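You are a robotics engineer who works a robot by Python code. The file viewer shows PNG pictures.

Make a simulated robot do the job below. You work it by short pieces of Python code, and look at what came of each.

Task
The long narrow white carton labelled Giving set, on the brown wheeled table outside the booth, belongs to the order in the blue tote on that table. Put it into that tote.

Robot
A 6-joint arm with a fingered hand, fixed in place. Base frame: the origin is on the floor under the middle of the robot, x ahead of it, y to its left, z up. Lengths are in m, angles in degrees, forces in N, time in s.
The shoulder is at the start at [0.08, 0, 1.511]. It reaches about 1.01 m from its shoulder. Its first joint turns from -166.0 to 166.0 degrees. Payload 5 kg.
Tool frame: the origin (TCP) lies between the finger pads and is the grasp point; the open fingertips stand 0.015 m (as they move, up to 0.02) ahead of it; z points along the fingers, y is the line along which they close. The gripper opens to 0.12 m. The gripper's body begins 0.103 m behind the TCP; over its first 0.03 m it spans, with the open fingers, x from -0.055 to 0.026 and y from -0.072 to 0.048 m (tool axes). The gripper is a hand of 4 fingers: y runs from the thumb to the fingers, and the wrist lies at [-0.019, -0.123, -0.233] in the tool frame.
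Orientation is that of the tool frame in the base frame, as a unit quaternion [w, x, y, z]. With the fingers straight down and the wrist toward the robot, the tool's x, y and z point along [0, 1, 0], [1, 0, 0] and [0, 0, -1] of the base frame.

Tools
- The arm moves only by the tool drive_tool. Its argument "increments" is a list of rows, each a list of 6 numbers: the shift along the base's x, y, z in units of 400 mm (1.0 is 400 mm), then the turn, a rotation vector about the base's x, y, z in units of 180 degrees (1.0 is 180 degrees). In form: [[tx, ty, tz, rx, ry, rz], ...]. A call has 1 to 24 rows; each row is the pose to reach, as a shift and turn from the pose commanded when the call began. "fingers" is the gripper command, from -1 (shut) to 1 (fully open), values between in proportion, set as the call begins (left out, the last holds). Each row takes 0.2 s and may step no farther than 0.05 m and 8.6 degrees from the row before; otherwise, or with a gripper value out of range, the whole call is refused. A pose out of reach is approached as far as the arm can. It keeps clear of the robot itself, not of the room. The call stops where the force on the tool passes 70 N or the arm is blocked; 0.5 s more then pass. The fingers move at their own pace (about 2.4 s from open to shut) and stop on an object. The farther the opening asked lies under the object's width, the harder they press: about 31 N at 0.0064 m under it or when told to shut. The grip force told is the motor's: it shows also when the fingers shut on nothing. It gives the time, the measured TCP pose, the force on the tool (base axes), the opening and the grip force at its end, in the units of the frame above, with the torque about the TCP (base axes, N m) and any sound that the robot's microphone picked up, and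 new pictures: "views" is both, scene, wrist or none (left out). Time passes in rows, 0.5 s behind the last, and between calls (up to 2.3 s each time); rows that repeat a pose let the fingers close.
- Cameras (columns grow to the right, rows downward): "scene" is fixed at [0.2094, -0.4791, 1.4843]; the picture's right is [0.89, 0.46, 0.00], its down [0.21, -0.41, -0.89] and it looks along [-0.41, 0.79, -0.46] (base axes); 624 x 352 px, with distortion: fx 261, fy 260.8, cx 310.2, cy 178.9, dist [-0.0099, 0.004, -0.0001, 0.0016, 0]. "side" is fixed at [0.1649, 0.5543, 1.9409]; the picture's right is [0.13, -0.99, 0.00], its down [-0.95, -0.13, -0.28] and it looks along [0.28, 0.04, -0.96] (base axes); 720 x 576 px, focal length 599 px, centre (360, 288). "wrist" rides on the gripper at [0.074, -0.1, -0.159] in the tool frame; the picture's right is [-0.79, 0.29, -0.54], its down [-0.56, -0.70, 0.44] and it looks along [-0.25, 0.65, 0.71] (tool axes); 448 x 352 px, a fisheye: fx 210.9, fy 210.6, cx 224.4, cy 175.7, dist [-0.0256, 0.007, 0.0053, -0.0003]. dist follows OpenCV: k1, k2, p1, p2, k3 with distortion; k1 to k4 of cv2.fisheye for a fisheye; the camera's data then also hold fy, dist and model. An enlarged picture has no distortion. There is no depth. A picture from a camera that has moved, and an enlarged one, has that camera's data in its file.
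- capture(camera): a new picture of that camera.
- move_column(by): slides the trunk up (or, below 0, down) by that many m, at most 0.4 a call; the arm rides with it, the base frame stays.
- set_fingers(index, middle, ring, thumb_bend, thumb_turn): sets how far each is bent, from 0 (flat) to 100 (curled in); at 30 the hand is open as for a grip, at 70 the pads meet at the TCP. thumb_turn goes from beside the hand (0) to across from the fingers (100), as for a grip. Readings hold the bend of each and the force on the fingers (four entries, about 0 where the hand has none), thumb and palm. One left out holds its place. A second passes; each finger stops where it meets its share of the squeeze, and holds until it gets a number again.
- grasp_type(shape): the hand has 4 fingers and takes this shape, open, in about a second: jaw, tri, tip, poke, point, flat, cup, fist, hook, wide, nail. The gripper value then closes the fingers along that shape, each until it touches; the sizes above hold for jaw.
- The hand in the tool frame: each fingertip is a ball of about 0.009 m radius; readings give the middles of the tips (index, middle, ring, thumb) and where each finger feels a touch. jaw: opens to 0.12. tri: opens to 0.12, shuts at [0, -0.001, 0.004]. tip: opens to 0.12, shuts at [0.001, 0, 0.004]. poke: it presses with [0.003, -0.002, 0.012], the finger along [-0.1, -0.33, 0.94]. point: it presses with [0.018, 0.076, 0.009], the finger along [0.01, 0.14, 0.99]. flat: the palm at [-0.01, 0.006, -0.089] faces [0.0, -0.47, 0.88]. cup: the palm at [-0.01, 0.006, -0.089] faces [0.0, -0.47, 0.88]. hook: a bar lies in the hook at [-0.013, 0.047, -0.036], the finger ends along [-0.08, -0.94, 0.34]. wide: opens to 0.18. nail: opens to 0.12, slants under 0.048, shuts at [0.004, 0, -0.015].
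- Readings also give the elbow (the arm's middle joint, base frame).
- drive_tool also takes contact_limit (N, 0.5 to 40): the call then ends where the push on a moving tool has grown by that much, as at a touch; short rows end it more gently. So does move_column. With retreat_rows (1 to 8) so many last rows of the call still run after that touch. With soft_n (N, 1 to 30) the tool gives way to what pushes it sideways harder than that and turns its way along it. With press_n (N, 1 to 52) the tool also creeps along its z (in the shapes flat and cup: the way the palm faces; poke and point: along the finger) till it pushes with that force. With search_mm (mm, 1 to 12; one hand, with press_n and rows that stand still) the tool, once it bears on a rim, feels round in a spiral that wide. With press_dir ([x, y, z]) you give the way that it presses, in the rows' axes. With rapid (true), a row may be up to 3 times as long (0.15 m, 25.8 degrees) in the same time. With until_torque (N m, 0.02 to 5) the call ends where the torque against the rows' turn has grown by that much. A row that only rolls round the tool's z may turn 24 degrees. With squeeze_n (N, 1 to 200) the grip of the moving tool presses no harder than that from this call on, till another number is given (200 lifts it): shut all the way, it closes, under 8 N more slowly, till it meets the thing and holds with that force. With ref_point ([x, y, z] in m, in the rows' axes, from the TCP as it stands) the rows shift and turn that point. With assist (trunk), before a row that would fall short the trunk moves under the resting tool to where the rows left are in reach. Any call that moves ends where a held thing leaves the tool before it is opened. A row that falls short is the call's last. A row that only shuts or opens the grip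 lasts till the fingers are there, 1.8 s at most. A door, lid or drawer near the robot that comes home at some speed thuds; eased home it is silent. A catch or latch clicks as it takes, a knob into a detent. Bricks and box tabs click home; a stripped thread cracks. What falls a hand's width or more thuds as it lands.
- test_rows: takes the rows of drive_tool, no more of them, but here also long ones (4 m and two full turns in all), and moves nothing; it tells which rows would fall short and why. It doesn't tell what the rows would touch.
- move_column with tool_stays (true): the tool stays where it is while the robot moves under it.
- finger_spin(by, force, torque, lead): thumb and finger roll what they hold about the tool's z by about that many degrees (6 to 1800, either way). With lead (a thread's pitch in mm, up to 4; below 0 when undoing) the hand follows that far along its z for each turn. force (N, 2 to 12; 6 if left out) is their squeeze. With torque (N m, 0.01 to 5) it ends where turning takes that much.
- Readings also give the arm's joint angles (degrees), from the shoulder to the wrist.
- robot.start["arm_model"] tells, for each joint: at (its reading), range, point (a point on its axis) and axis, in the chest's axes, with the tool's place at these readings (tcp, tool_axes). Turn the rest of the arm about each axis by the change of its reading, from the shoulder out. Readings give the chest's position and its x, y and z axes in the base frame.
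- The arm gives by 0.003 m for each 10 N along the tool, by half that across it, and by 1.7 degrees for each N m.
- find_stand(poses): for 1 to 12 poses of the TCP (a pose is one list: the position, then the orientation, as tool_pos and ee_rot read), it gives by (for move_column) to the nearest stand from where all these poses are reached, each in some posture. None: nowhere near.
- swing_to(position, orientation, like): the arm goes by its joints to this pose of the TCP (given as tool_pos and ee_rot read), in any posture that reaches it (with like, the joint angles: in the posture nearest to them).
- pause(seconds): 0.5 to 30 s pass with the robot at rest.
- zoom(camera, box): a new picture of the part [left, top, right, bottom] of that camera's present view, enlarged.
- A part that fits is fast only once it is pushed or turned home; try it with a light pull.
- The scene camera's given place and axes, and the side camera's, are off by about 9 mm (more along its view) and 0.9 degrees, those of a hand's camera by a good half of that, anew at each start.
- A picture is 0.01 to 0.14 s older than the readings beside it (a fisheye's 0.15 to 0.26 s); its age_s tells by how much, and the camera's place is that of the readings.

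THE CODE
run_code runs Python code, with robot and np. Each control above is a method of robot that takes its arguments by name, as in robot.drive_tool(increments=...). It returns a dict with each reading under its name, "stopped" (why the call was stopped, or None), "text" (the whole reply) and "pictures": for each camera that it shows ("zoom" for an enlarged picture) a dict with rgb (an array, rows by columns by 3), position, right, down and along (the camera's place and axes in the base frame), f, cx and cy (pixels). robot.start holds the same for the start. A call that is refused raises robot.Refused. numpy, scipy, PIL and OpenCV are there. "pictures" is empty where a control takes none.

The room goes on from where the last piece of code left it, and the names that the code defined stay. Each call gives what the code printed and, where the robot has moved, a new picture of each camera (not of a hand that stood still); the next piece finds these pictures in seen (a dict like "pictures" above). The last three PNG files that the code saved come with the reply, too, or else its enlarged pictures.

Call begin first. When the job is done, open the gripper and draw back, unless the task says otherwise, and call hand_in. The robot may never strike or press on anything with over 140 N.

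Request:
begin()

```text
The code runs in /workdir/runs/start0.
t: 0.0
tool_pos: [0.0168, 0.7159, 1.2266]
ee_rot: [0.0, 0.706, 0.708, -0.001]
force: [0.3, 1.1, -0.6]
moment: [-0.04, 0.02, 0.01]
gripper_width: 0.1198
gripper_force: 0.1
shape: jaw
bend: [30.0, 30.0, 30.0, 30.0, 97.0]
finger forces: [0.0, 0.2, 0.0, 0.0, 0.0, 0.1]
fingertips: [[0.0072, 0.0676, 0.0031], [-0.0145, 0.0688, 0.0052], [-0.0363, 0.0691, 0.0001], [0.0001, -0.0684, 0.0021]]
joint angles: [-105.0, 65.7, 0.0, 44.4, -39.8, -114.8, 89.2]
elbow: [-0.0199, 0.3724, 1.3788]
trunk travel left (down, up): [-0.791, 0.049]
chest position: [0.0004, 0.0004, 1.5104]
chest axes: [[1.0, 0.0004, 0.0], [-0.0004, 1.0, -0.0003], [0.0, 0.0003, 1.0]]
at 0 s; pictures: scene, wrist, side
```

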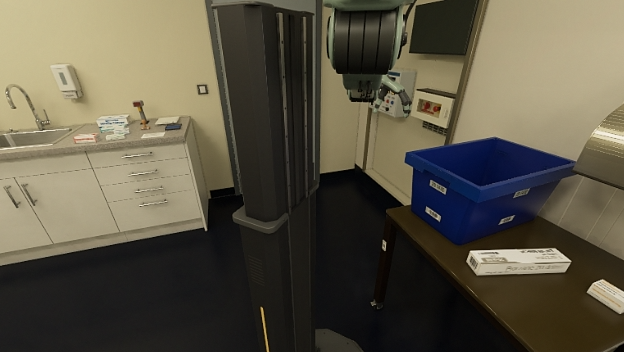

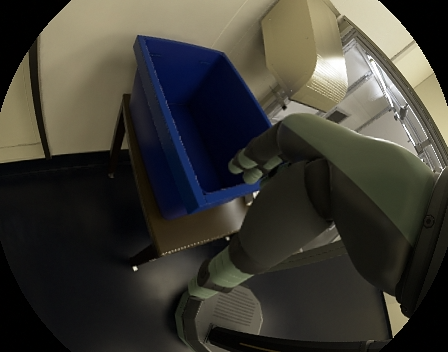

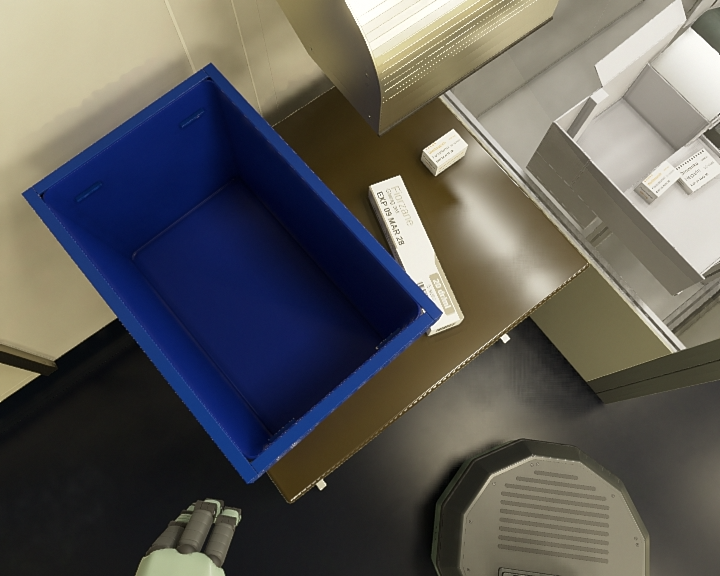

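```python
import numpy as np, cv2
from PIL import Image
print(robot.start.keys())
print(robot.start['arm_model'])
for k,p in robot.start['pictures'].items():
    print(k,{a:b for a,b in p.items() if a!='rgb'})
z1=robot.zoom(camera='side',box=[330,160,510,345])
Image.fromarray(z1['pictures']['zoom']['rgb']).save('z1.png')
z2=robot.zoom(camera='scene',box=[450,220,624,330])
Image.fromarray(z2['pictures']['zoom']['rgb']).save('z2.png')
z3=robot.zoom(camera='scene',box=[370,90,624,270])
Image.fromarray(z3['pictures']['zoom']['rgb']).save('z3.png')
for z in (z1,z2,z3):
    p=z['pictures']['zoom'];print(p['rgb'].shape,{a:b for a,b in p.items() if a!='rgb'})
```

```text
dict_keys(['stopped', 'text', 't', 'tool_pos', 'ee_rot', 'force', 'moment', 'gripper_width', 'gripper_force', 'shape', 'bend', 'finger forces', 'fingertips', 'joint angles', 'elbow', 'trunk travel left (down, up)', 'chest position', 'chest axes', 'pictures', 'arm_model'])
{'at': [-104.96, 65.73, 0.0, 44.35, -39.85, -114.82, 89.15], 'range': [[-164.0, 164.0], [-66.0, 124.0], [0.0, 0.0], [2.0, 147.0], [-164.0, 164.0], [-115.0, 115.0], [-172.0, 172.0]], 'point': [[0.08, -0.0004, 0.1051], [0.08, -0.0004, 0.0001], [0.0512, 0.1072, -0.0501], [-0.0199, 0.3736, -0.1319], [-0.0497, 0.4851, -0.1308], [-0.1057, 0.6948, -0.0514], [-0.0636, 0.6948, -0.1073]], 'axis': [[0.0, 0.0003, -1.0], [0.9661, 0.2581, 0.0001], [0.0, 0.0, 0.0], [0.9661, 0.2581, 0.0001], [-0.2424, 0.9073, 0.3436], [0.7985, -0.0146, 0.6018], [0.6018, 0.0005, -0.7986]], 'slides': [False, False, False, False, False, False, False], 'tcp': [0.0172, 0.7144, -0.2844], 'tool_axes': [[-0.0005, 1.0, 0.0003], [1.0, 0.0005, 0.0], [0.0, 0.0003, -1.0]]}
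scene {'position': array([ 0.2094, -0.4791,  1.4843]), 'right': array([0.8892, 0.4574, 0.    ]), 'down': array([ 0.2124, -0.4129, -0.8857]), 'along': array([-0.4051,  0.7876, -0.4643]), 'f': 261.0, 'cx': 310.2, 'cy': 178.9, 'fy': 260.8, 'dist': array([-0.0099,  0.004 , -0.0001,  0.0016,  0.    ]), 'model': 'radial', 'age_s': 0.099}
wrist {'position': array([-0.0832,  0.7888,  1.3842]), 'right': array([ 0.2914, -0.7884,  0.5418]), 'down': array([-0.7001, -0.5617, -0.4409]), 'along': array([ 0.6519, -0.2508, -0.7156]), 'f': 210.9, 'cx': 224.4, 'cy': 175.7, 'fy': 210.6, 'dist': array([-0.0256,  0.007 ,  0.0053, -0.0003]), 'model': 'fisheye', 'age_s': 0.183}
side {'position': array([0.1649, 0.5543, 1.9409]), 'right': array([ 0.1339, -0.991 ,  0.    ]), 'down': array([-0.95  , -0.1283, -0.2846]), 'along': array([ 0.282 ,  0.0381, -0.9587]), 'f': 599.0, 'cx': 360.0, 'cy': 288.0, 'age_s': 0.117}
(576, 720, 3) {'position': array([0.1649, 0.5543, 1.9409]), 'right': array([ 0.1339, -0.991 ,  0.    ]), 'down': array([-0.95  , -0.1283, -0.2846]), 'along': array([ 0.282 ,  0.0381, -0.9587]), 'f': 1865.1, 'cx': 173.2, 'cy': 398.5, 'age_s': 0.117}
(350, 624, 3) {'position': array([ 0.2094, -0.4791,  1.4843]), 'right': array([0.8892, 0.4574, 0.    ]), 'down': array([ 0.2124, -0.4129, -0.8857]), 'along': array([-0.4051,  0.7876, -0.4643]), 'f': 826.2, 'cx': -395.3, 'cy': -130.4, 'age_s': 0.099}
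(350, 624, 3) {'position': array([ 0.2094, -0.4791,  1.4843]), 'right': array([0.8892, 0.4574, 0.    ]), 'down': array([ 0.2124, -0.4129, -0.8857]), 'along': array([-0.4051,  0.7876, -0.4643]), 'f': 506.1, 'cx': -0.4, 'cy': 172.9, 'age_s': 0.099}
at 0 s; pictures: z1.png, z2.png, z3.png
```

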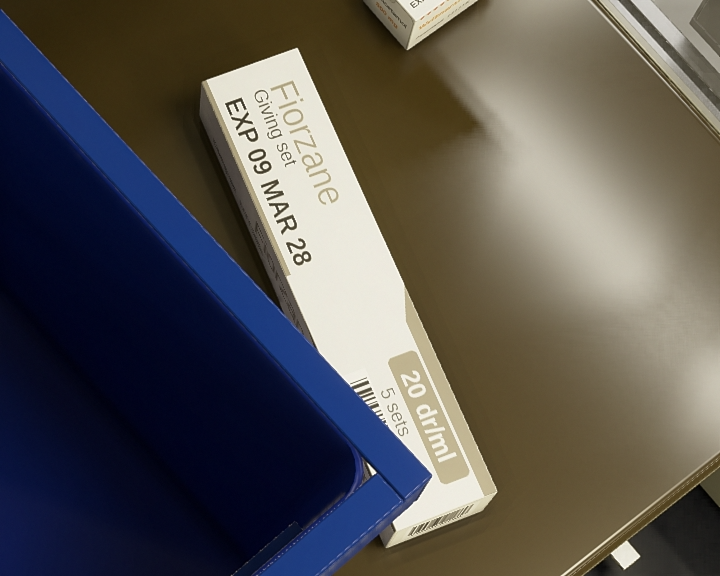

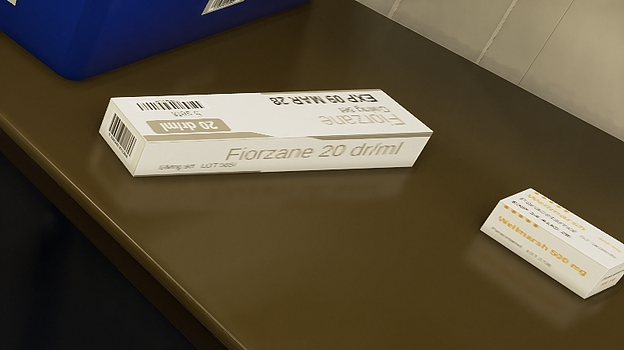

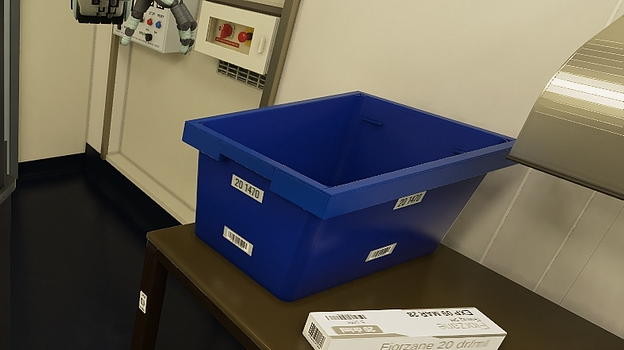

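```python
def ray(p,u,v):
    if 'dist' in p and p.get('model')=='fisheye':
        K=np.array([[p['f'],0,p['cx']],[0,p['fy'],p['cy']],[0,0,1]])
        x,y=cv2.fisheye.undistortPoints(np.array([[[u,v]]],float),K,np.array(p['dist'],float))[0,0]
    elif 'dist' in p:
        K=np.array([[p['f'],0,p['cx']],[0,p['fy'],p['cy']],[0,0,1]])
        x,y=cv2.undistortPoints(np.array([[[u,v]]],float),K,np.array(p['dist'],float))[0,0]
    else:
        x=(u-p['cx'])/p['f'];y=(v-p['cy'])/p['f']
    d=np.array(p['along'])+x*np.array(p['right'])+y*np.array(p['down'])
    return np.array(p['position']),d/np.linalg.norm(d)
def tri(*rs):
    A=np.zeros((3,3));b=np.zeros(3)
    for o,d in rs:
        M=np.eye(3)-np.outer(d,d);A+=M;b+=M@o
    x=np.linalg.solve(A,b)
    return x.round(4),[round(float(np.linalg.norm(np.cross(x-o,d))),4) for o,d in rs]
def onz(p,u,v,z):
    o,d=ray(p,u,v);return (o+d*(z-o[2])/d[2]).round(4)
P1,P2,P3=[z['pictures']['zoom'] for z in (z1,z2,z3)]
S=robot.start['pictures']['side'];C=robot.start['pictures']['scene'];W0=robot.start['pictures']['wrist']
print('carton')
print(tri(ray(P1,202,83),ray(P2,379,89)))
print(tri(ray(P1,298,48),ray(P2,434,131)))
print(tri(ray(P1,497,491),ray(P2,146,141)))
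print(tri(ray(P1,484,510),ray(P2,133,176)))
print(tri(ray(P1,386,548),ray(P2,99,131)))
print('tote')
print(tri(ray(S,441,313),ray(P3,330,195),ray(W0,197,209)))
print(tri(ray(S,441,313),ray(P3,330,195)))
print(tri(ray(S,250,484),ray(P3,185,121)))
print(tri(ray(S,22,193),ray(P3,358,91)))
print(tri(ray(S,211,63),ray(P3,518,139)))
print('table')
print(tri(ray(S,290,503),ray(P3,147,233)))
print('hood')
print(tri(ray(S,379,135),ray(P3,507,157)))
```

```text
carton
(array([0.7031, 0.6117, 0.8008]), [0.0169, 0.0169])
(array([0.7369, 0.5513, 0.8029]), [0.0163, 0.0163])
(array([0.4513, 0.3907, 0.7977]), [0.0164, 0.0164])
(array([0.4521, 0.3902, 0.7443]), [0.0159, 0.0159])
(array([0.4187, 0.451 , 0.7433]), [0.0156, 0.0156])
tote
(array([0.3521, 0.5553, 0.928 ]), [0.1322, 0.0744, 0.1686])
(array([0.3882, 0.462 , 1.0452]), [0.0165, 0.0165])
(array([0.1043, 0.7055, 1.0407]), [0.0149, 0.0149])
(array([0.4931, 1.1568, 1.045 ]), [0.0206, 0.0206])
(array([0.7584, 0.8959, 1.0629]), [0.0254, 0.0254])
table
(array([0.0645, 0.676 , 0.7298]), [0.0152, 0.0152])
hood
(array([0.6341, 0.5931, 1.1206]), [0.0178, 0.0178])
at 0 s; pictures: none, as the robot has not moved
```

```python
z4=robot.zoom(camera='side',box=[0,40,480,520]);P4=z4['pictures']['zoom']
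im=P4['rgb'].astype(float)/255
Image.fromarray((im**0.6*255).astype(np.uint8)).save('z4.png')
z5=robot.zoom(camera='wrist',box=[100,0,400,280]);P5=z5['pictures']['zoom']
im=P5['rgb'].astype(float)/255
Image.fromarray((im**0.7*255).astype(np.uint8)).resize((896,704),Image.LANCZOS).save('z5.png')
z6=robot.zoom(camera='scene',box=[300,0,460,130]);P6=z6['pictures']['zoom']
im=P6['rgb'].astype(float)/255
Image.fromarray((im**0.7*255).astype(np.uint8)).save('z6.png')
for p in (P4,P5,P6): print(p['rgb'].shape,{a:b for a,b in p.items() if a!='rgb'})
print(onz(S,555,18,1.12),onz(S,379,135,1.12),onz(C,624,188,1.12),onz(C,574,169,1.12))
```

```text
(576, 720, 3) {'position': array([0.1649, 0.5543, 1.9409]), 'right': array([ 0.1339, -0.991 ,  0.    ]), 'down': array([-0.95  , -0.1283, -0.2846]), 'along': array([ 0.282 ,  0.0381, -0.9587]), 'f': 718.8, 'cx': 432.0, 'cy': 297.6, 'age_s': 0.117}
(448, 448, 3) {'position': array([-0.0832,  0.7888,  1.3842]), 'right': array([ 0.2914, -0.7884,  0.5418]), 'down': array([-0.7001, -0.5617, -0.4409]), 'along': array([ 0.6519, -0.2508, -0.7156]), 'f': 143.7, 'cx': 139.7, 'cy': 308.0, 'age_s': 0.183}
(350, 624, 3) {'position': array([ 0.2094, -0.4791,  1.4843]), 'right': array([0.8892, 0.4574, 0.    ]), 'down': array([ 0.2124, -0.4129, -0.8857]), 'along': array([-0.4051,  0.7876, -0.4643]), 'f': 699.1, 'cx': 125.0, 'cy': 481.2, 'age_s': 0.099}
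[0.9101 0.3302 1.12  ] [0.6549 0.5908 1.12  ] [0.7033 0.4939 1.12  ] [0.621  0.5918 1.12  ]
at 0 s; pictures: z4.png, z5.png, z6.png
```

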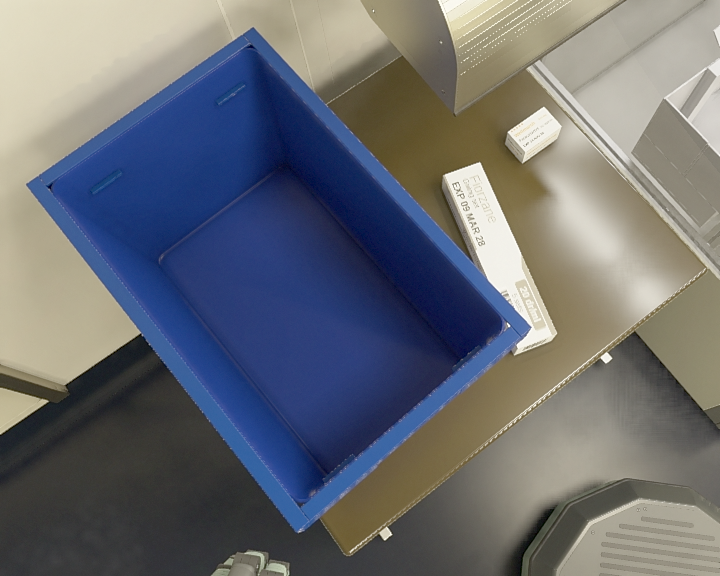

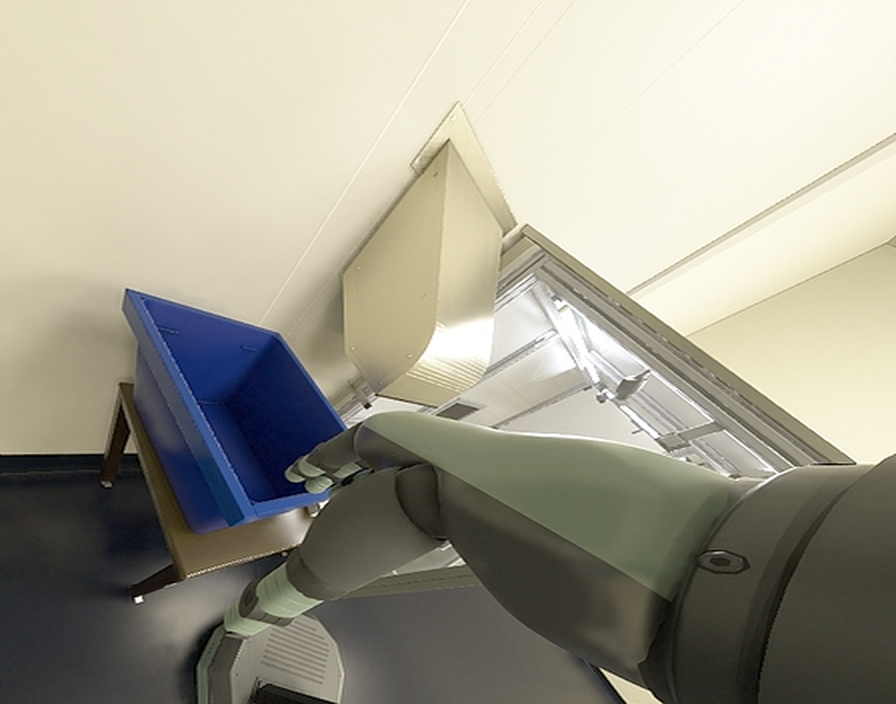

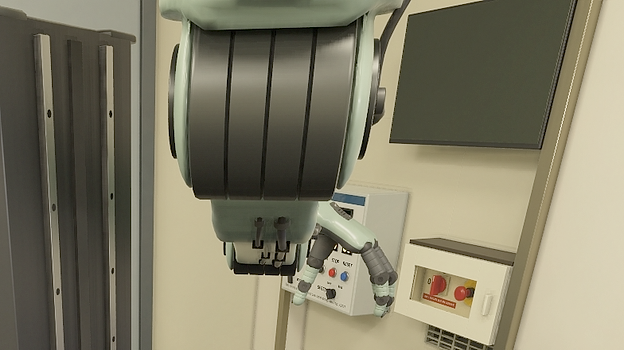

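```python
from scipy.spatial.transform import Rotation as Rot
from scipy.optimize import least_squares
AM=robot.start['arm_model']
at=np.array(AM['at']);pts=np.array(AM['point']);axs=np.array(AM['axis']);rng=np.array(AM['range'])
tcp0=np.array(AM['tcp']);R0=np.array(AM['tool_axes']).T
def fk(q,h=1.5104):
    R=np.eye(3);t=np.zeros(3);P=[];Ax=[]
    for i in range(7):
        P.append(R@pts[i]+t+[0,0,h]);Ax.append(R@axs[i])
        if i==2: continue
        Ri=Rot.from_rotvec(axs[i]/np.linalg.norm(axs[i])*np.radians(q[i]-at[i])).as_matrix()
        t=R@(pts[i]-Ri@pts[i])+t;R=R@Ri
    return R@tcp0+t+[0,0,h],R@R0,np.array(P),np.array(Ax)
for q4 in (2,10,20,30,44):
    q=at.copy();q[3]=q4
    p,R,P,Ax=fk(q);print(q4,np.linalg.norm(P[5]-P[1]))
q=np.array([0,0,0,0,0,0,0.]);p,R,P,Ax=fk(q);print(p,R.round(3),P.round(3),Ax.round(3),sep='\n')
def proj(p,X):
    d=np.array(X,float)-p['position'];x,y,z=d@p['right'],d@p['down'],d@p['along']
    if p.get('model')=='fisheye':
        r=np.hypot(x,y);th=np.arctan2(r,z);k=p['dist'];td=th*(1+k[0]*th**2+k[1]*th**4+k[2]*th**6+k[3]*th**8)
        return np.array([p['cx']+p['f']*td*x/r,p['cy']+p['fy']*td*y/r])
    return np.array([p['cx']+p['f']*x/z,p['cy']+p.get('fy',p['f'])*y/z])
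for X in ([0.3882,0.462,1.0452],[0.1043,0.7055,1.0407],[0.4931,1.1568,1.045],[0.7584,0.8959,1.0629],[0.0645,0.676,0.7298],[0.6341,0.5931,1.1206]):
    print(proj(W0,X).round(),(proj(P5,X)*[2,704/448]).round())
for uv in [(160,257),(283,170),(330,478),(470,365)]: print(onz(P4,*uv,0.745))
for uv in [(47,188),(250,46),(305,505),(510,325)]: print(onz(P4,*uv,1.045))
for uv in [(27,183),(253,28),(300,533),(530,327)]: print(onz(P4,*uv,1.045))
```

```text
2 0.7482833903790118
10 0.750964467466838
20 0.7492119595649048
30 0.7418033145029795
44 0.7220472609911878
[0.03788287 0.01945219 0.50340744]
[[ 0.     0.799 -0.602]
 [ 1.     0.     0.   ]
 [ 0.    -0.602 -0.799]]
[[ 0.08  -0.     1.616]
 [ 0.08  -0.     1.511]
 [ 0.08  -0.     1.388]
 [ 0.119 -0.     1.103]
 [ 0.08  -0.     0.995]
 [ 0.08  -0.     0.763]
 [ 0.08  -0.     0.693]]
[[ 0.  0. -1.]
 [-0. -1. -0.]
 [ 0.  0.  0.]
 [-0. -1. -0.]
 [-0.  0. -1.]
 [-0. -1. -0.]
 [-0.  0. -1.]]
[292. 177.] [376. 485.]
[189. 211.] [231. 523.]
[131.  35.] [112. 286.]
[221.  52.] [274. 331.]
[153. 256.] [171. 579.]
[285. 100.] [369. 396.]
[0.5265 1.0876 0.745 ]
[0.7218 0.905  0.745 ]
[0.1934 0.7244 0.745 ]
[0.4076 0.5224 0.745 ]
[0.5125 1.1303 1.045 ]
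[0.7704 0.9025 1.045 ]
[0.1513 0.7059 1.045 ]
[0.4054 0.4856 1.045 ]
[0.5161 1.1595 1.045 ]
[0.8011 0.9045 1.045 ]
[0.1192 0.706  1.045 ]
[0.4062 0.4599 1.045 ]
at 0 s; pictures: none, as the robot has not moved
```

```python
def w5(u,v): return ((u+0.5)/2-0.5,(v+0.5)*448/704-0.5)
def Rq(q): return Rot.from_quat([q[1],q[2],q[3],q[0]]).as_matrix()
def qR(R): x=Rot.from_matrix(R).as_quat(); return [float(x[3]),float(x[0]),float(x[1]),float(x[2])]
obs=[ # name, cam, picture, u, v
('cFL','side',P1,202,83),('cFL','scene',P2,379,89),
('cFR','side',P1,298,48),('cFR','scene',P2,434,131),
('cNR','side',P1,497,491),('cNR','scene',P2,146,141),
('cNRb','side',P1,484,510),('cNRb','scene',P2,133,176),
('cNLb','side',P1,386,548),('cNLb','scene',P2,99,131),
('tNR','side',P1,431,477),('tNR','scene',P3,330,195),
('tNL','side',P4,300,533),('tNL','scene',P3,185,121),('tNL','wrist',P5,*w5(243,520)),
('tFL','side',P4,27,183),('tFL','scene',P3,358,91),('tFL','wrist',P5,*w5(126,289)),
('tFR','side',P4,253,28),('tFR','wrist',P5,*w5(281,334)),
('tab','side',P4,347,555),('tab','scene',P3,147,233),('tab','wrist',P5,*w5(185,577)),
('hood','side',P4,455,115),('hood','scene',P3,507,157),('hood','wrist',P5,*w5(377,394)),
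]
Rs=Rq(robot.start['ee_rot']);ps=np.array(robot.start['tool_pos'])
ft=np.array(robot.start['fingertips'])
known=[('scene',P6,299,298,ps+Rs@ft[3]),('scene',P6,381,310,ps+Rs@ft[2]),('wrist',P5,*w5(232,629),ps+Rs@ft[3])]
known=known[:2]
def adj(p,e):
    B=np.array([p['right'],p['down'],p['along']]).T
    B2=B@Rot.from_rotvec(e[3:]).as_matrix()
    q=dict(p);q['position']=np.array(p['position'])+B@e[:3];q['right'],q['down'],q['along']=B2.T
    return q
cams=['side','scene','wrist'];sig={'side':[.006,.006,.012]+[np.radians(.6)]*3,'scene':[.006,.006,.012]+[np.radians(.6)]*3,'wrist':[.003,.003,.006]+[np.radians(.35)]*3}
def BA(obs,known):
    names=sorted({o[0] for o in obs})
    X0=np.array([tri(*[ray(o[2],o[3],o[4]) for o in obs if o[0]==n])[0] for n in names])
    def res(x):
        E={c:x[6*i:6*i+6] for i,c in enumerate(cams)};X=x[18:].reshape(-1,3);r=[]
        for n,c,p,u,v in obs: r+=list((proj(adj(p,E[c]),X[names.index(n)])-[u,v])/1.2)
        for c,p,u,v,Y in known: r+=list((proj(adj(p,E[c]),Y)-[u,v])/2)
        for c in cams: r+=list(E[c]/sig[c])
        return np.array(r)
    s=least_squares(res,np.r_[np.zeros(18),X0.ravel()],loss='soft_l1',f_scale=2,x_scale=0.01)
    E={c:s.x[6*i:6*i+6] for i,c in enumerate(cams)};X=dict(zip(names,s.x[18:].reshape(-1,3)))
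    return E,X,res(s.x)
E,X,r=BA(obs,known)
for c in cams: print(c,E[c][:3].round(4),np.degrees(E[c][3:]).round(2))
for n in X: print(n,X[n].round(4))
print(r.round(1))
```

```text
side [-0.0014  0.007  -0.002 ] [-0.26  0.57  0.09]
scene [ 0.0051 -0.0014 -0.0141] [0.36 0.57 0.28]
wrist [ 0.0001  0.0001 -0.0009] [-0.02 -0.22  0.19]
cFL [0.705  0.5966 0.8108]
cFR [0.7384 0.5362 0.8123]
cNLb [0.4201 0.4393 0.7569]
cNR [0.4529 0.3794 0.81  ]
cNRb [0.4532 0.3786 0.7573]
hood [0.6384 0.5806 1.1267]
tFL [0.5003 1.1372 1.057 ]
tFR [0.7769 0.885  1.0614]
tNL [0.1103 0.6965 1.0561]
tNR [0.3916 0.4501 1.0561]
tab [0.0713 0.6656 0.7508]
[ 0.  -0.1 -0.2  0.   0.1 -0.3 -0.4  0.1 -0.1  0.5  0.7 -0.  -0.   0.1
  0.1 -0.   0.  -0.3 -0.5 -0.  -0.   0.2  0.5 -0.  -0.3 -0.2 -0.6  0.3
  0.7  0.  -0.1  0.4  0.5  0.3  0.4 -0.4  0.2  0.  -0.3 -0.5  0.4 -0.1
  0.1 -0.3 -0.9 -0.  -0.1  0.   0.2 -0.3 -0.4  1.1  0.2 -0.2 -0.3 -0.1
 -0.2  1.2 -0.2 -0.4  0.9  0.2  0.9 -0.2 -1.2  0.6  1.   0.5  0.   0.
 -0.1 -0.1 -0.6  0.6]
at 0 s; pictures: none, as the robot has not moved
```

```python
A0=np.array([0.3916,0.4501,0]);ang=np.radians(48.6)
U=np.array([np.cos(ang),np.sin(ang),0]);V=np.array([-np.sin(ang),np.cos(ang),0]);Z=np.array([0,0,1.])
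def T(x): x=np.array(x)-A0; return np.array([x@U,x@V,x[2]]).round(3)
def Bf(u,v,z): return A0+u*U+v*V+z*Z
Sa=adj(S,E['side']);P4a=adj(P4,E['side']);Ca=adj(C,E['scene'])
for n in X: print(n,T(X[n]))
print('table corners',[T(onz(Sa,*uv,0.755)) for uv in [(290,503),(587,266),(440,97),(335,88)]])
print('floor',[T(onz(P4a,*uv,0.76)) for uv in [(160,257),(283,170),(330,478)]])
print('inner rim',[T(onz(P4a,*uv,1.057)) for uv in [(47,188),(250,46),(305,505),(510,325)]])
print('hood',[T(onz(Sa,*uv,1.127)) for uv in [(379,135),(555,18)]])
for z in (0.755,0.85,0.9): print('booth',z,[T(onz(Sa,*uv,z)) for uv in [(445,95),(680,348)]])
print('booth foot',T(onz(Sa,603,402,0)),T(onz(Sa,590,380,0)))
z7=robot.zoom(camera='side',box=[400,0,720,420]);P7=z7['pictures']['zoom']
Image.fromarray(P7['rgb']).save('z7.png')
def ik(p,R,h,q0):
    idx=[0,1,3,4,5,6]
    def f(x):
        q=np.zeros(7);q[idx]=x;pp,RR,_,_=fk(q,h)
        return np.r_[pp-p,0.3*Rot.from_matrix(RR@R.T).as_rotvec()]
    x0=np.clip(np.array(q0,float)[idx],rng[idx,0]+.01,rng[idx,1]-.01)
    s=least_squares(f,x0,bounds=(rng[idx,0],rng[idx,1]))
    q=np.zeros(7);q[idx]=s.x
    return q,np.linalg.norm(s.fun)
def Rtool(yaw,lean=0,roll=0):
    # yaw: heading of the carton's long axis; lean: fingers forward; roll: wrist comes over the TCP
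    a=np.array([np.cos(np.radians(yaw)),np.sin(np.radians(yaw)),0]);b=np.cross(Z,a)
    R=np.array([-a,b,-Z]).T
    R=Rot.from_rotvec(-b*np.radians(lean)).as_matrix()@R
    return Rot.from_rotvec(-a*np.radians(roll)).as_matrix()@R
ca=np.array([0.8765,0.4814,0]);cb=np.cross(Z,ca);cc=np.array([0.579,0.488,0.81])
g=cc-0.04*ca-0.018*Z
for h in (1.5,1.4,1.3,1.2):
    q,e=ik(g,Rtool(28.8,15),h,[-30,60,0,40,-60,-60,0]);_,_,P,_=fk(q,h);print(h,q.round(1),round(e,4),T(P[3]),T(P[5]))
```

```text
cFL [ 0.317 -0.138  0.811]
cFR [ 0.294 -0.203  0.812]
cNLb [ 0.011 -0.029  0.757]
cNR [-0.013 -0.093  0.81 ]
cNRb [-0.013 -0.093  0.757]
hood [ 0.261 -0.099  1.127]
tFL [0.587 0.373 1.057]
tFR [ 5.810e-01 -1.000e-03  1.061e+00]
tNL [-1.000e-03  3.740e-01  1.056e+00]
tNR [-0.     0.     1.056]
tab [-0.05   0.383  0.751]
table corners [array([-0.052,  0.382,  0.755]), array([-0.098, -0.381,  0.755]), array([ 0.399, -0.427,  0.755]), array([ 0.573, -0.261,  0.755])]
floor [array([0.541, 0.318, 0.76 ]), array([0.532, 0.055, 0.76 ]), array([0.057, 0.329, 0.76 ])]
inner rim [array([0.564, 0.356, 1.057]), array([0.563, 0.019, 1.057]), array([0.019, 0.35 , 1.057]), array([0.02 , 0.018, 1.057])]
hood [array([ 0.262, -0.1  ,  1.127]), array([ 0.235, -0.461,  1.127])]
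booth 0.755 [array([ 0.395, -0.439,  0.755]), array([-0.34 , -0.395,  0.755])]
booth 0.85 [array([ 0.357, -0.384,  0.85 ]), array([-0.319, -0.343,  0.85 ])]
booth 0.9 [array([ 0.337, -0.355,  0.9  ]), array([-0.308, -0.316,  0.9  ])]
booth foot [-0.46  -0.479  0.   ] [-0.384 -0.499  0.   ]
1.5 [ -35.2   45.6    0.    11.9   48.8  -48.9 -118.9] 0.0101 [-0.235 -0.138  1.243] [ 0.024 -0.199  1.028]
1.4 [-35.   33.7   0.   52.6  37.4 -71.3 -96.4] 0.0 [-0.293 -0.125  1.083] [ 0.034 -0.204  1.022]
1.3 [-35.   33.2   0.   70.3  35.3 -85.2 -86. ] 0.0 [-0.296 -0.124  0.98 ] [ 0.034 -0.204  1.022]
1.2 [-35.   37.    0.   80.7  35.4 -96.8 -77.8] 0.0 [-0.276 -0.129  0.898] [ 0.034 -0.204  1.022]
at 0 s; pictures: z7.png
```

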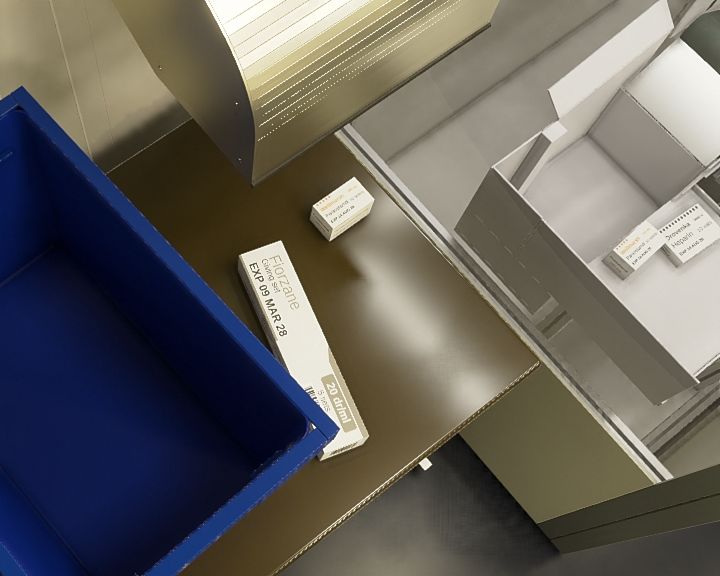

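```python
st=robot.start
cmd_p=np.array(st['tool_pos'],float);cmd_R=Rq(st['ee_rot'])
def rows_to(p,R,step=0.025,astep=4.5,p0=None,R0_=None):
    p0=cmd_p if p0 is None else p0;R0_=cmd_R if R0_ is None else R0_
    d=np.array(p)-p0;w=Rot.from_matrix(R@R0_.T).as_rotvec()
    n=int(max(1,np.ceil(np.linalg.norm(d)/step),np.ceil(np.degrees(np.linalg.norm(w))/astep)))
    return [list(map(float,np.r_[d*(i/n)/0.4,w*(i/n)/np.pi])) for i in range(1,n+1)]
def show(r):
    global st
    st=r
    print('t',r['t'],'stop',r['stopped'],'pos',r['tool_pos'],'T',T(r['tool_pos']),'F',r['force'],'M',r['moment'],'w',r['gripper_width'],r['gripper_force'])
    print('   q',r['joint angles'],'elbowT',T(r['elbow']),'chest',r['chest position'],'ff',r['finger forces'])
    known_keys={'stopped','text','t','tool_pos','ee_rot','force','moment','gripper_width','gripper_force','shape','bend','finger forces','fingertips','joint angles','elbow','trunk travel left (down, up)','chest position','chest axes','pictures'}
    for k in r:
        if k not in known_keys: print('   ',k,r[k])
def sync(r):
    global cmd_p,cmd_R
    cmd_p=np.array(r['tool_pos'],float);cmd_R=Rq(r['ee_rot'])
def go(p,R=None,step=0.025,astep=4.5,**kw):
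    global cmd_p,cmd_R
    R=cmd_R if R is None else R;p=np.array(p,float)
    while True:
        rows=rows_to(p,R,step,astep);last=len(rows)<=24;rows=rows[:24]
        r=robot.drive_tool(increments=rows,**kw)
        e=np.array(rows[-1]);cmd_p=cmd_p+e[:3]*0.4;cmd_R=Rot.from_rotvec(e[3:]*np.pi).as_matrix()@cmd_R
        if r['stopped'] or np.linalg.norm(np.array(r['tool_pos'])-cmd_p)>0.008:
            print('!!',r['text']);sync(r);break
        if last:break
    show(r);return r
def sim(way,q,h,n=8):
    p0,R0_=cmd_p,cmd_R
    for p,R in way:
        w=Rot.from_matrix(R@R0_.T).as_rotvec()
        for i in range(1,n+1):
            pp=p0+(p-p0)*i/n;RR=Rot.from_rotvec(w*i/n).as_matrix()@R0_
            q,e=ik(pp,RR,h,q);_,_,P,_=fk(q,h)
            print(q.round(0),round(e,4),'tcp',T(pp),'el',T(P[3]),'wr',T(P[5]))
        p0,R0_=p,R
np.set_printoptions(suppress=True,linewidth=170)
way=[(Bf(-0.02,0.2,1.2),Rtool(-30,0)),(Bf(0.0,-0.12,1.16),Rtool(28.8,12))]
sim(way,at,1.51,5)
print(robot.test_rows(increments=rows_to(*way[0]))['text'])
```

```text
[-102.   54.    0.   69.  -42. -115.   69.] 0.0054 tcp [-0.043  0.406  1.221] el [-0.335  0.218  1.301] wr [-0.152  0.464  1.451]
[ -98.   45.    0.   87.  -39. -114.   52.] 0.0 tcp [-0.037  0.354  1.216] el [-0.338  0.176  1.251] wr [-0.157  0.387  1.449]
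[ -93.   39.    0.  100.  -33. -112.   37.] 0.0 tcp [-0.031  0.303  1.211] el [-0.339  0.133  1.216] wr [-0.155  0.31   1.444]
[ -86.   34.    0.  109.  -23. -110.   23.] 0.0 tcp [-0.026  0.251  1.205] el [-0.338  0.09   1.192] wr [-0.149  0.233  1.438]
[ -77.   30.    0.  115.  -11. -109.   10.] 0.0 tcp [-0.02  0.2   1.2 ] el [-0.336  0.049  1.177] wr [-0.137  0.157  1.433]
[ -67.   27.    0.  119.    1. -108.   -5.] 0.0 tcp [-0.016  0.136  1.192] el [-0.339  0.005  1.163] wr [-0.129  0.077  1.423]
[ -57.   25.    0.  121.   13. -108.  -20.] 0.0 tcp [-0.012  0.072  1.184] el [-0.34  -0.034  1.157] wr [-0.118 -0.002  1.415]
[ -47.   25.    0.  118.   25. -109.  -35.] 0.0 tcp [-0.008  0.008  1.176] el [-0.338 -0.071  1.157] wr [-0.104 -0.079  1.406]
[ -37.   27.    0.  113.   35. -112.  -51.] 0.0 tcp [-0.004 -0.056  1.168] el [-0.331 -0.106  1.163] wr [-0.087 -0.154  1.399]
[ -30.   30.    0.  106.   42. -115.  -68.] 0.0038 tcp [ 0.   -0.12  1.16] el [-0.322 -0.14   1.175] wr [-0.07  -0.226  1.389]
would fall short: row 1, 2, 3, 4 (row 1: joint 5 at its end (1 is at the shoulder); short by 0.01 m and 2.0 degrees; another posture of the arm reaches the last pose; with assist the robot looks for a place from which the rows are in reach)
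fingertips at the last pose, as now bent (base frame): [[0.256, 0.629, 1.196], [0.276, 0.619, 1.195], [0.295, 0.608, 1.2], [0.194, 0.507, 1.198]]
at 0 s; pictures: scene, wrist, side
```

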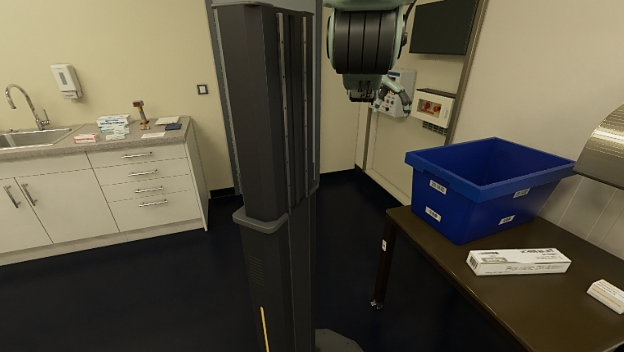

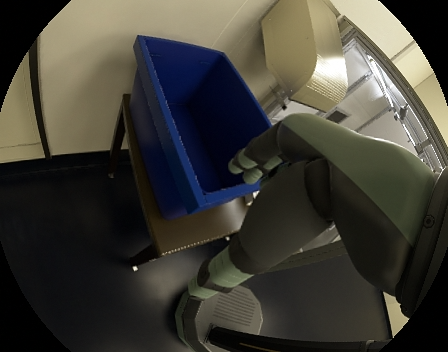

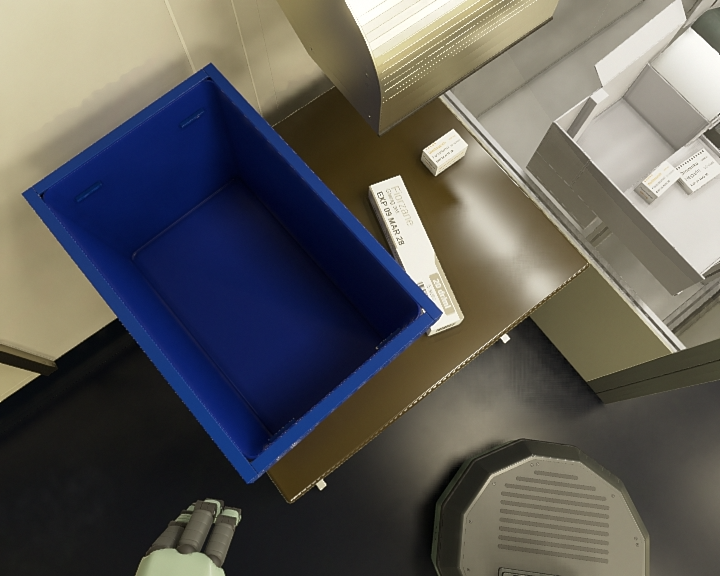

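```python
w1=(Bf(-0.04,0.43,1.21),Rtool(-88,-10));w2=(Bf(0.0,0.15,1.19),Rtool(-15,8))
sim([w1,w2],at,1.51,3)
t=robot.test_rows(increments=rows_to(*w1));print(t['text'])
r=go(*w1)
t=robot.test_rows(increments=rows_to(*w2));print(t['text'])
if 'short' not in t['text'] or 'no row' in t['text'].lower():
    r=go(*w2)
```

```text
[-105.   61.    0.   53.  -41. -115.   87.] 0.0 tcp [-0.046  0.448  1.221] el [-0.334  0.247  1.347] wr [-0.152  0.517  1.453]
[-104.   57.    0.   61.  -42. -114.   86.] 0.0 tcp [-0.043  0.439  1.216] el [-0.34   0.235  1.32 ] wr [-0.16   0.498  1.445]
[-104.   53.    0.   68.  -42. -113.   85.] 0.0 tcp [-0.04  0.43  1.21] el [-0.346  0.222  1.296] wr [-0.168  0.478  1.436]
[ -96.   40.    0.   93.  -38. -109.   51.] 0.0 tcp [-0.027  0.337  1.203] el [-0.348  0.151  1.223] wr [-0.164  0.354  1.428]
[ -85.   32.    0.  109.  -24. -106.   20.] 0.0 tcp [-0.013  0.243  1.197] el [-0.344  0.083  1.185] wr [-0.146  0.228  1.424]
[ -70.   29.    0.  115.   -4. -106.  -10.] 0.0 tcp [-0.    0.15  1.19] el [-0.331  0.021  1.172] wr [-0.116  0.107  1.423]
every row is in reach
fingertips at the last pose, as now bent (base frame): [[0.111, 0.714, 1.208], [0.112, 0.693, 1.203], [0.113, 0.67, 1.204], [-0.026, 0.701, 1.208]]
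t 1.1 stop None pos [0.043, 0.703, 1.2099] T [-0.041  0.429  1.21 ] F [-0.3, 0.2, 0.4] M [-0.02, 0.0, 0.02] w 0.1196 0.1
   q [-103.9, 52.4, 0.0, 68.9, -42.0, -113.2, 85.2] elbowT [-0.346  0.22   1.293] chest [0.0007, 0.0001, 1.5104] ff [0.0, 0.0, 0.1, 0.0, 0.0, 0.0]
    joints allow a turn about the tool's z of [0.0, -210.0]
every row is in reach
fingertips at the last pose, as now bent (base frame): [[0.29, 0.616, 1.185], [0.312, 0.611, 1.187], [0.332, 0.605, 1.195], [0.262, 0.481, 1.188]]
t 5.0 stop None pos [0.2803, 0.5468, 1.1904] T [-0.001  0.147  1.19 ] F [-0.2, -0.8, 0.5] M [0.01, -0.06, 0.02] w 0.1196 0.0
   q [-70.1, 28.3, 0.0, 115.6, -3.5, -106.2, -9.4] elbowT [-0.333  0.02   1.172] chest [0.0007, 0.0003, 1.5104] ff [0.0, 0.0, 0.1, 0.0, 0.1, 0.0]
    joints allow a turn about the tool's z of [60.0, -40.0]
at 5 s; pictures: scene, wrist, side
```

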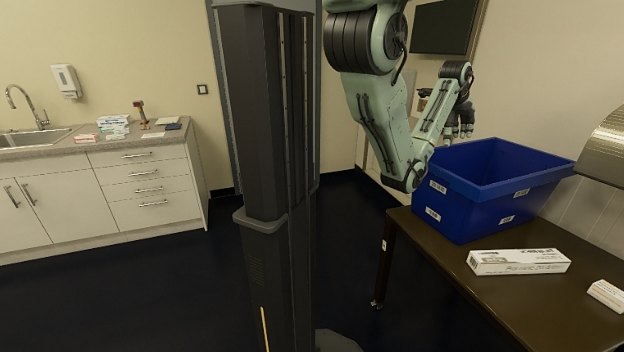

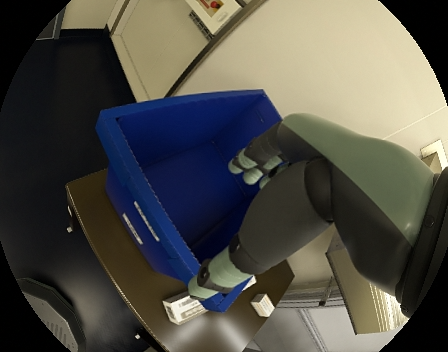

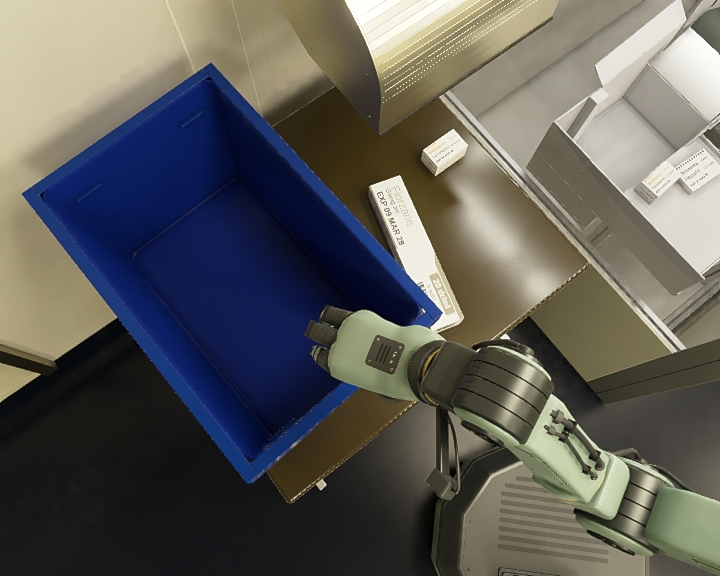

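```python
W1=seen['wrist'];st1=dict(st)
za=robot.zoom(camera='scene',box=[360,45,510,205]);Pa=za['pictures']['zoom']
Image.fromarray(((Pa['rgb']/255.)**0.7*255).astype(np.uint8)).resize((1248,700),Image.LANCZOS).save('za.png')
zb=robot.zoom(camera='side',box=[290,280,690,576]);Pb=zb['pictures']['zoom']
Image.fromarray(((Pb['rgb']/255.)**0.7*255).astype(np.uint8)).save('zb.png')
q=np.array(st['joint angles']);p,R,P,Ax=fk(q)
print(p,st['tool_pos'])
Paa=adj(Pa,E['scene']);Pba=adj(Pb,E['side'])
for n,x in [('elbow',P[3]),('j5',P[4]),('wrist',P[5]),('flange',P[6]),('tcp',p),('cam',W1['position'])]:
    print(n,(proj(Paa,x)*2).round(),'mm/px',round(1000*((x-Paa['position'])@Paa['along'])/Paa['f']/2,3),proj(Pba,x).round(),round(1000*((x-Pba['position'])@Pba['along'])/Pba['f'],3))
```

```text
[0.28022459 0.5466585  1.18904623] [0.2803, 0.5468, 1.1904]
elbow [482. 564.] mm/px 0.64 [616. 441.] 0.677
j5 [570. 432.] mm/px 0.665 [519. 373.] 0.63
wrist [721. 117.] mm/px 0.663 [394. 238.] 0.479
flange [730. 198.] mm/px 0.706 [298. 206.] 0.534
tcp [707. 413.] mm/px 0.823 [150. 193.] 0.701
cam [581. 230.] mm/px 0.755 [262. 384.] 0.537
at 5 s; pictures: za.png, zb.png
```

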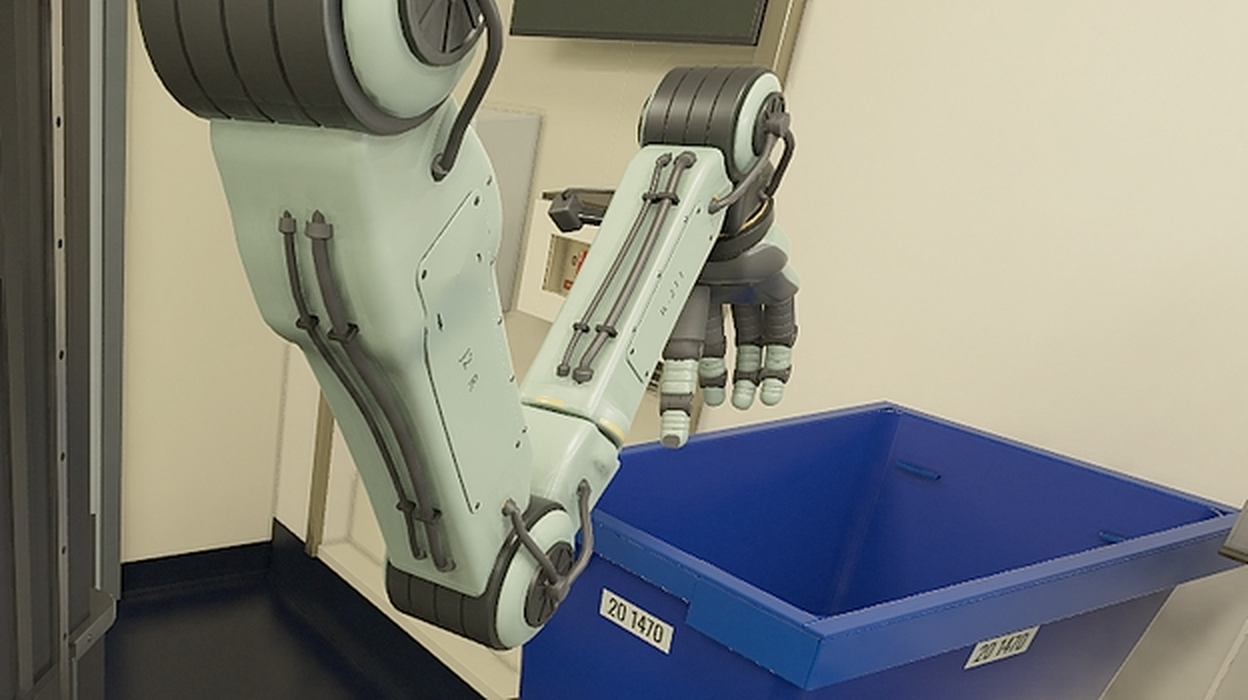

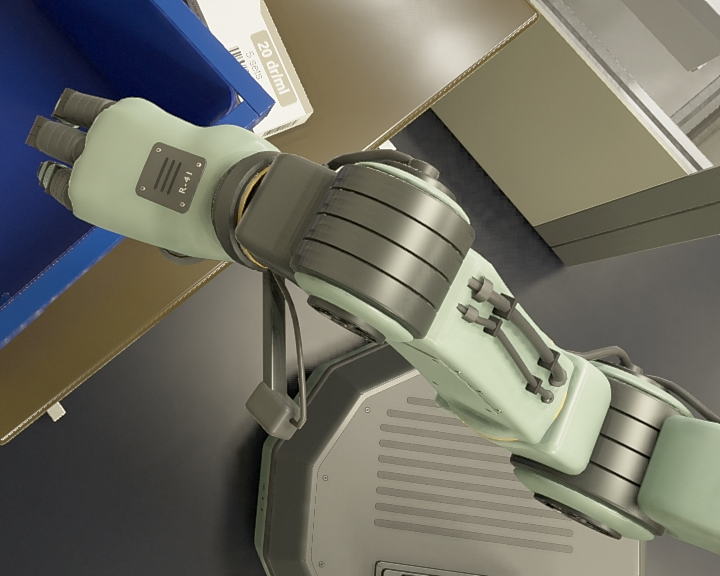

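```python
from scipy.optimize import minimize
ZR=1.057;ZF=0.76
# tote solid as point cloud in tote frame
from scipy.spatial import cKDTree
def rect(u0,u1,v0,v1,z,ds=0.004):
    us=np.arange(u0,u1,ds);vs=np.arange(v0,v1,ds)
    return np.r_[np.c_[us,0*us+v0,0*us+z],np.c_[us,0*us+v1,0*us+z],np.c_[0*vs+u0,vs,0*vs+z],np.c_[0*vs+u1,vs,0*vs+z]]
cl=[]
for z in np.arange(ZF,ZR+.001,0.004):
    k=(ZR-z)/(ZR-ZF);cl.append(rect(0.02+0.035*k,0.564-0.028*k,0.018+0.032*k,0.353-0.028*k,z))
for o in np.arange(0,0.021,0.004): cl.append(rect(o,0.584-o,o,0.374-o,ZR))
for z in np.arange(ZR-0.045,ZR,0.004): cl.append(rect(0,0.584,0,0.374,z))
cl=np.vstack(cl);clB=A0+cl[:,:1]*U+cl[:,1:2]*V+cl[:,2:]*Z;tree=cKDTree(clB)
HAND=np.array([[0.08,-0.108,-0.167,0.026],[0.05,-0.09,-0.175,0.012],[-0.019,-0.07,-0.163,0.04],[-0.015,-0.03,-0.125,0.045],[-0.035,0.01,-0.095,0.03],[0.005,0.01,-0.095,0.03],
 [-0.04,0.05,-0.06,0.02],[0.01,0.05,-0.06,0.02],[-0.036,0.072,-0.02,0.016],[0.01,0.072,-0.02,0.016],[0,-0.065,-0.08,0.025],[0,-0.07,-0.03,0.014]])
def clear(q,h):
    p,R,P,Ax=fk(q,h)
    fa=P[4]+(P[5]-P[4])*np.linspace(0,1,12)[:,None]
    d1=tree.query(fa)[0].min()-0.037
    d2=tree.query(P[5])[0]-0.055
    hp=p+HAND[:,:3]@R.T;dh=tree.query(hp)[0]-HAND[:,3]
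    return dict(fore=d1,wrist=d2,cam=dh[0],hand=dh[1:].min())
CL,CW,CH=0.326,0.069,0.054
def carton_pts(p,R,off,lean,sgn=1,depth=0.016):
    # carton corners, gripped 'off' before its middle with the given lean
    Rg=Rtool(0,lean);c=np.array([[off+sx*CL/2,sy*CW/2,depth-sz*CH] for sx in(-1,1) for sy in(-1,1) for sz in(0,1)])
    return p+(c@Rg)@R.T
def inside(pts):
    t=np.c_[(pts-A0)@U,(pts-A0)@V,pts[:,2]];k=np.clip((ZR-t[:,2])/(ZR-ZF),0,1)
    return np.min([t[:,0]-(0.02+0.035*k),0.564-0.028*k-t[:,0],t[:,1]-(0.018+0.032*k),0.353-0.028*k-t[:,1]])
def solve(off,lean,marg=0.015,q4min=20,maxroll=20,x0=None):
    def un(x): return np.array([x[0],x[1],0,x[2],x[3],x[4],x[5]])*100,x[6]
    def obj(x):
        q,h=un(x);p,R,_,_=fk(q,h);c=carton_pts(p,R,off,lean)
        return c[:,2].mean()*10
    def con(x):
        q,h=un(x);p,R,_,_=fk(q,h);c=carton_pts(p,R,off,lean);d=clear(q,h)
        return 10*np.r_[np.array(list(d.values()))-marg,inside(c)-0.012,c[:,2]-ZF,0.1*(np.sin(np.radians(maxroll))-abs(R[2,1]))]
    q,e=ik(Bf(0.19,0.19,0.87),Rtool(48.6,lean,10),1.4,[-60,60,0,30,40,-50,-120])
    x=np.r_[q[[0,1,3,4,5,6]]/100,1.4]
    s=minimize(obj,x,constraints={'type':'ineq','fun':con},bounds=[(-1.6,1.6),(-.6,1.2),(q4min/100,1.4),(-1.6,1.6),(-1.1,1.1),(-1.65,1.65),(0.9,1.55)],method='SLSQP',options=dict(maxiter=150,eps=1e-3))
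    q,h=un(s.x);p,R,P,_=fk(q,h);c=carton_pts(p,R,off,lean)
    print('off',off,'lean',lean,'drop of middle %.3f'%(c[:,2].mean()-ZF-CH/2),'ok',con(s.x).min().round(3),'q',q.round(0),'h %.3f'%h,'tcp',T(p),'wr',T(P[5]),'zs',(c[1::2,2]-ZF).round(3),'x',(R[:,0]@U).round(2),(R[:,0]@V).round(2),R[2,0].round(2),'yz',R[2,1].round(2))
    return q,h
for off in (0.0,0.03,0.06):
    for lean in (10,20,30): solve(off,lean)
```

```text
off 0.0 lean 10 drop of middle 0.043 ok -0.0 q [-61.  62.   0.  20.  15. -60. -91.] h 1.332 tcp [0.223 0.121 0.84 ] wr [0.15  0.085 1.091] zs [ 0.024 -0.     0.09   0.066] x -0.93 -0.09 -0.36 yz -0.34
off 0.0 lean 20 drop of middle 0.010 ok -0.075 q [-54.  51.   0.  34. 125. -70.  50.] h 0.900 tcp [0.206 0.186 0.786] wr [0.132 0.001 0.613] zs [0.073 0.051 0.073 0.051] x 0.79 -0.52 0.32 yz -0.33
off 0.0 lean 30 drop of middle 0.172 ok -0.188 q [ -51.   56.    0.   54.   53.  -98. -123.] h 1.276 tcp [0.176 0.147 0.97 ] wr [ 0.147 -0.033  1.161] zs [0.146 0.148 0.197 0.198] x -0.63 -0.46 -0.63 yz 0.02
off 0.03 lean 10 drop of middle 0.038 ok -0.0 q [-61.  61.   0.  20.  15. -65. -88.] h 1.340 tcp [0.193 0.121 0.832] wr [0.146 0.086 1.09 ] zs [0.036 0.012 0.068 0.044] x -0.96 -0.05 -0.26 yz -0.34
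off 0.03 lean 20 drop of middle 0.034 ok -0.0 q [-61.  61.   0.  20.  15. -63. -88.] h 1.344 tcp [0.197 0.121 0.833] wr [0.144 0.086 1.089] zs [0.055 0.031 0.041 0.017] x -0.96 -0.06 -0.28 yz -0.34
off 0.03 lean 30 drop of middle 0.685 ok -0.526 q [-65.  70.   0.  83.  94.  12.  19.] h 1.022 tcp [0.106 0.099 1.457] wr [0.014 0.098 1.209] zs [0.705 0.721 0.755 0.772] x -0.71 -0.61 0.35 yz 0.24
off 0.06 lean 10 drop of middle 0.150 ok -0.6 q [ -35.    7.    0.  117. -121.   52. -139.] h 1.214 tcp [0.043 0.01  0.994] wr [-0.163 -0.154  0.973] zs [0.339 0.343 0.018 0.022] x -0.04 0.05 1.0 yz 0.06
off 0.06 lean 20 drop of middle 0.027 ok -0.008 q [-62.  61.   0.  20.  18. -70. -99.] h 1.341 tcp [0.172 0.138 0.831] wr [0.144 0.095 1.09 ] zs [0.058 0.034 0.024 0.   ] x -0.94 -0.26 -0.22 yz -0.34
off 0.06 lean 30 drop of middle 0.168 ok -0.874 q [ 131.  -44.    0.   31.  131.   90. -135.] h 1.491 tcp [0.013 0.111 0.905] wr [-0.18  -0.06   0.846] zs [0.091 0.052 0.35  0.312] x 0.68 -0.45 -0.58 yz -0.56
at 5 s; pictures: none, as the robot has not moved
```

```python
Rg=Rtool(28.8,17)
w3=(Bf(-0.02,-0.13,1.125),Rg);w4=(Bf(0.0,-0.135,0.96),Rg)
sim([w3,w4],st['joint angles'],1.51,4)
t=robot.test_rows(increments=rows_to(*w3));print(t['text'])
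if 'every row' in t['text']:
    r=go(*w3)
```

```text
[ -60.   24.    0.  120.    8. -105.  -24.] 0.0 tcp [-0.005  0.08   1.174] el [-0.346 -0.024  1.154] wr [-0.118  0.021  1.405]
[ -49.   21.    0.  120.   21. -106.  -40.] 0.0 tcp [-0.01   0.01   1.158] el [-0.359 -0.064  1.145] wr [-0.118 -0.064  1.387]
[ -38.   21.    0.  117.   32. -108.  -57.] 0.0 tcp [-0.015 -0.06   1.141] el [-0.366 -0.099  1.144] wr [-0.114 -0.147  1.37 ]
[ -28.   23.    0.  111.   40. -111.  -74.] 0.0 tcp [-0.02  -0.13   1.125] el [-0.365 -0.132  1.149] wr [-0.108 -0.229  1.354]
[ -28.   20.    0.  107.   39. -106.  -78.] 0.0 tcp [-0.015 -0.131  1.084] el [-0.38  -0.126  1.141] wr [-0.103 -0.23   1.312]
[ -28.   18.    0.  102.   38. -101.  -83.] 0.0 tcp [-0.01  -0.133  1.042] el [-0.392 -0.121  1.135] wr [-0.098 -0.231  1.271]
[-28.  17.   0.  97.  37. -95. -87.] 0.0 tcp [-0.005 -0.134  1.001] el [-0.4   -0.118  1.131] wr [-0.093 -0.233  1.23 ]
[-28.  16.   0.  90.  37. -90. -91.] 0.0 tcp [-0.    -0.135  0.96 ] el [-0.404 -0.116  1.129] wr [-0.088 -0.234  1.189]
every row is in reach
fingertips at the last pose, as now bent (base frame): [[0.438, 0.404, 1.119], [0.456, 0.416, 1.125], [0.473, 0.425, 1.136], [0.51, 0.288, 1.123]]
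t 7.9 stop None pos [0.4755, 0.3487, 1.1238] T [-0.021 -0.13   1.124] F [0.0, 0.4, 1.0] M [0.01, 0.01, -0.01] w 0.1196 0.0
   q [-27.6, 22.4, 0.0, 110.7, 40.7, -111.3, -74.2] elbowT [-0.368 -0.132  1.15 ] chest [0.0003, 0.0004, 1.5104] ff [0.1, 0.1, 0.0, 0.0, 0.0, 0.0]
    joints allow a turn about the tool's z of [160.0, 0.0]
at 8 s; pictures: scene, wrist, side
```

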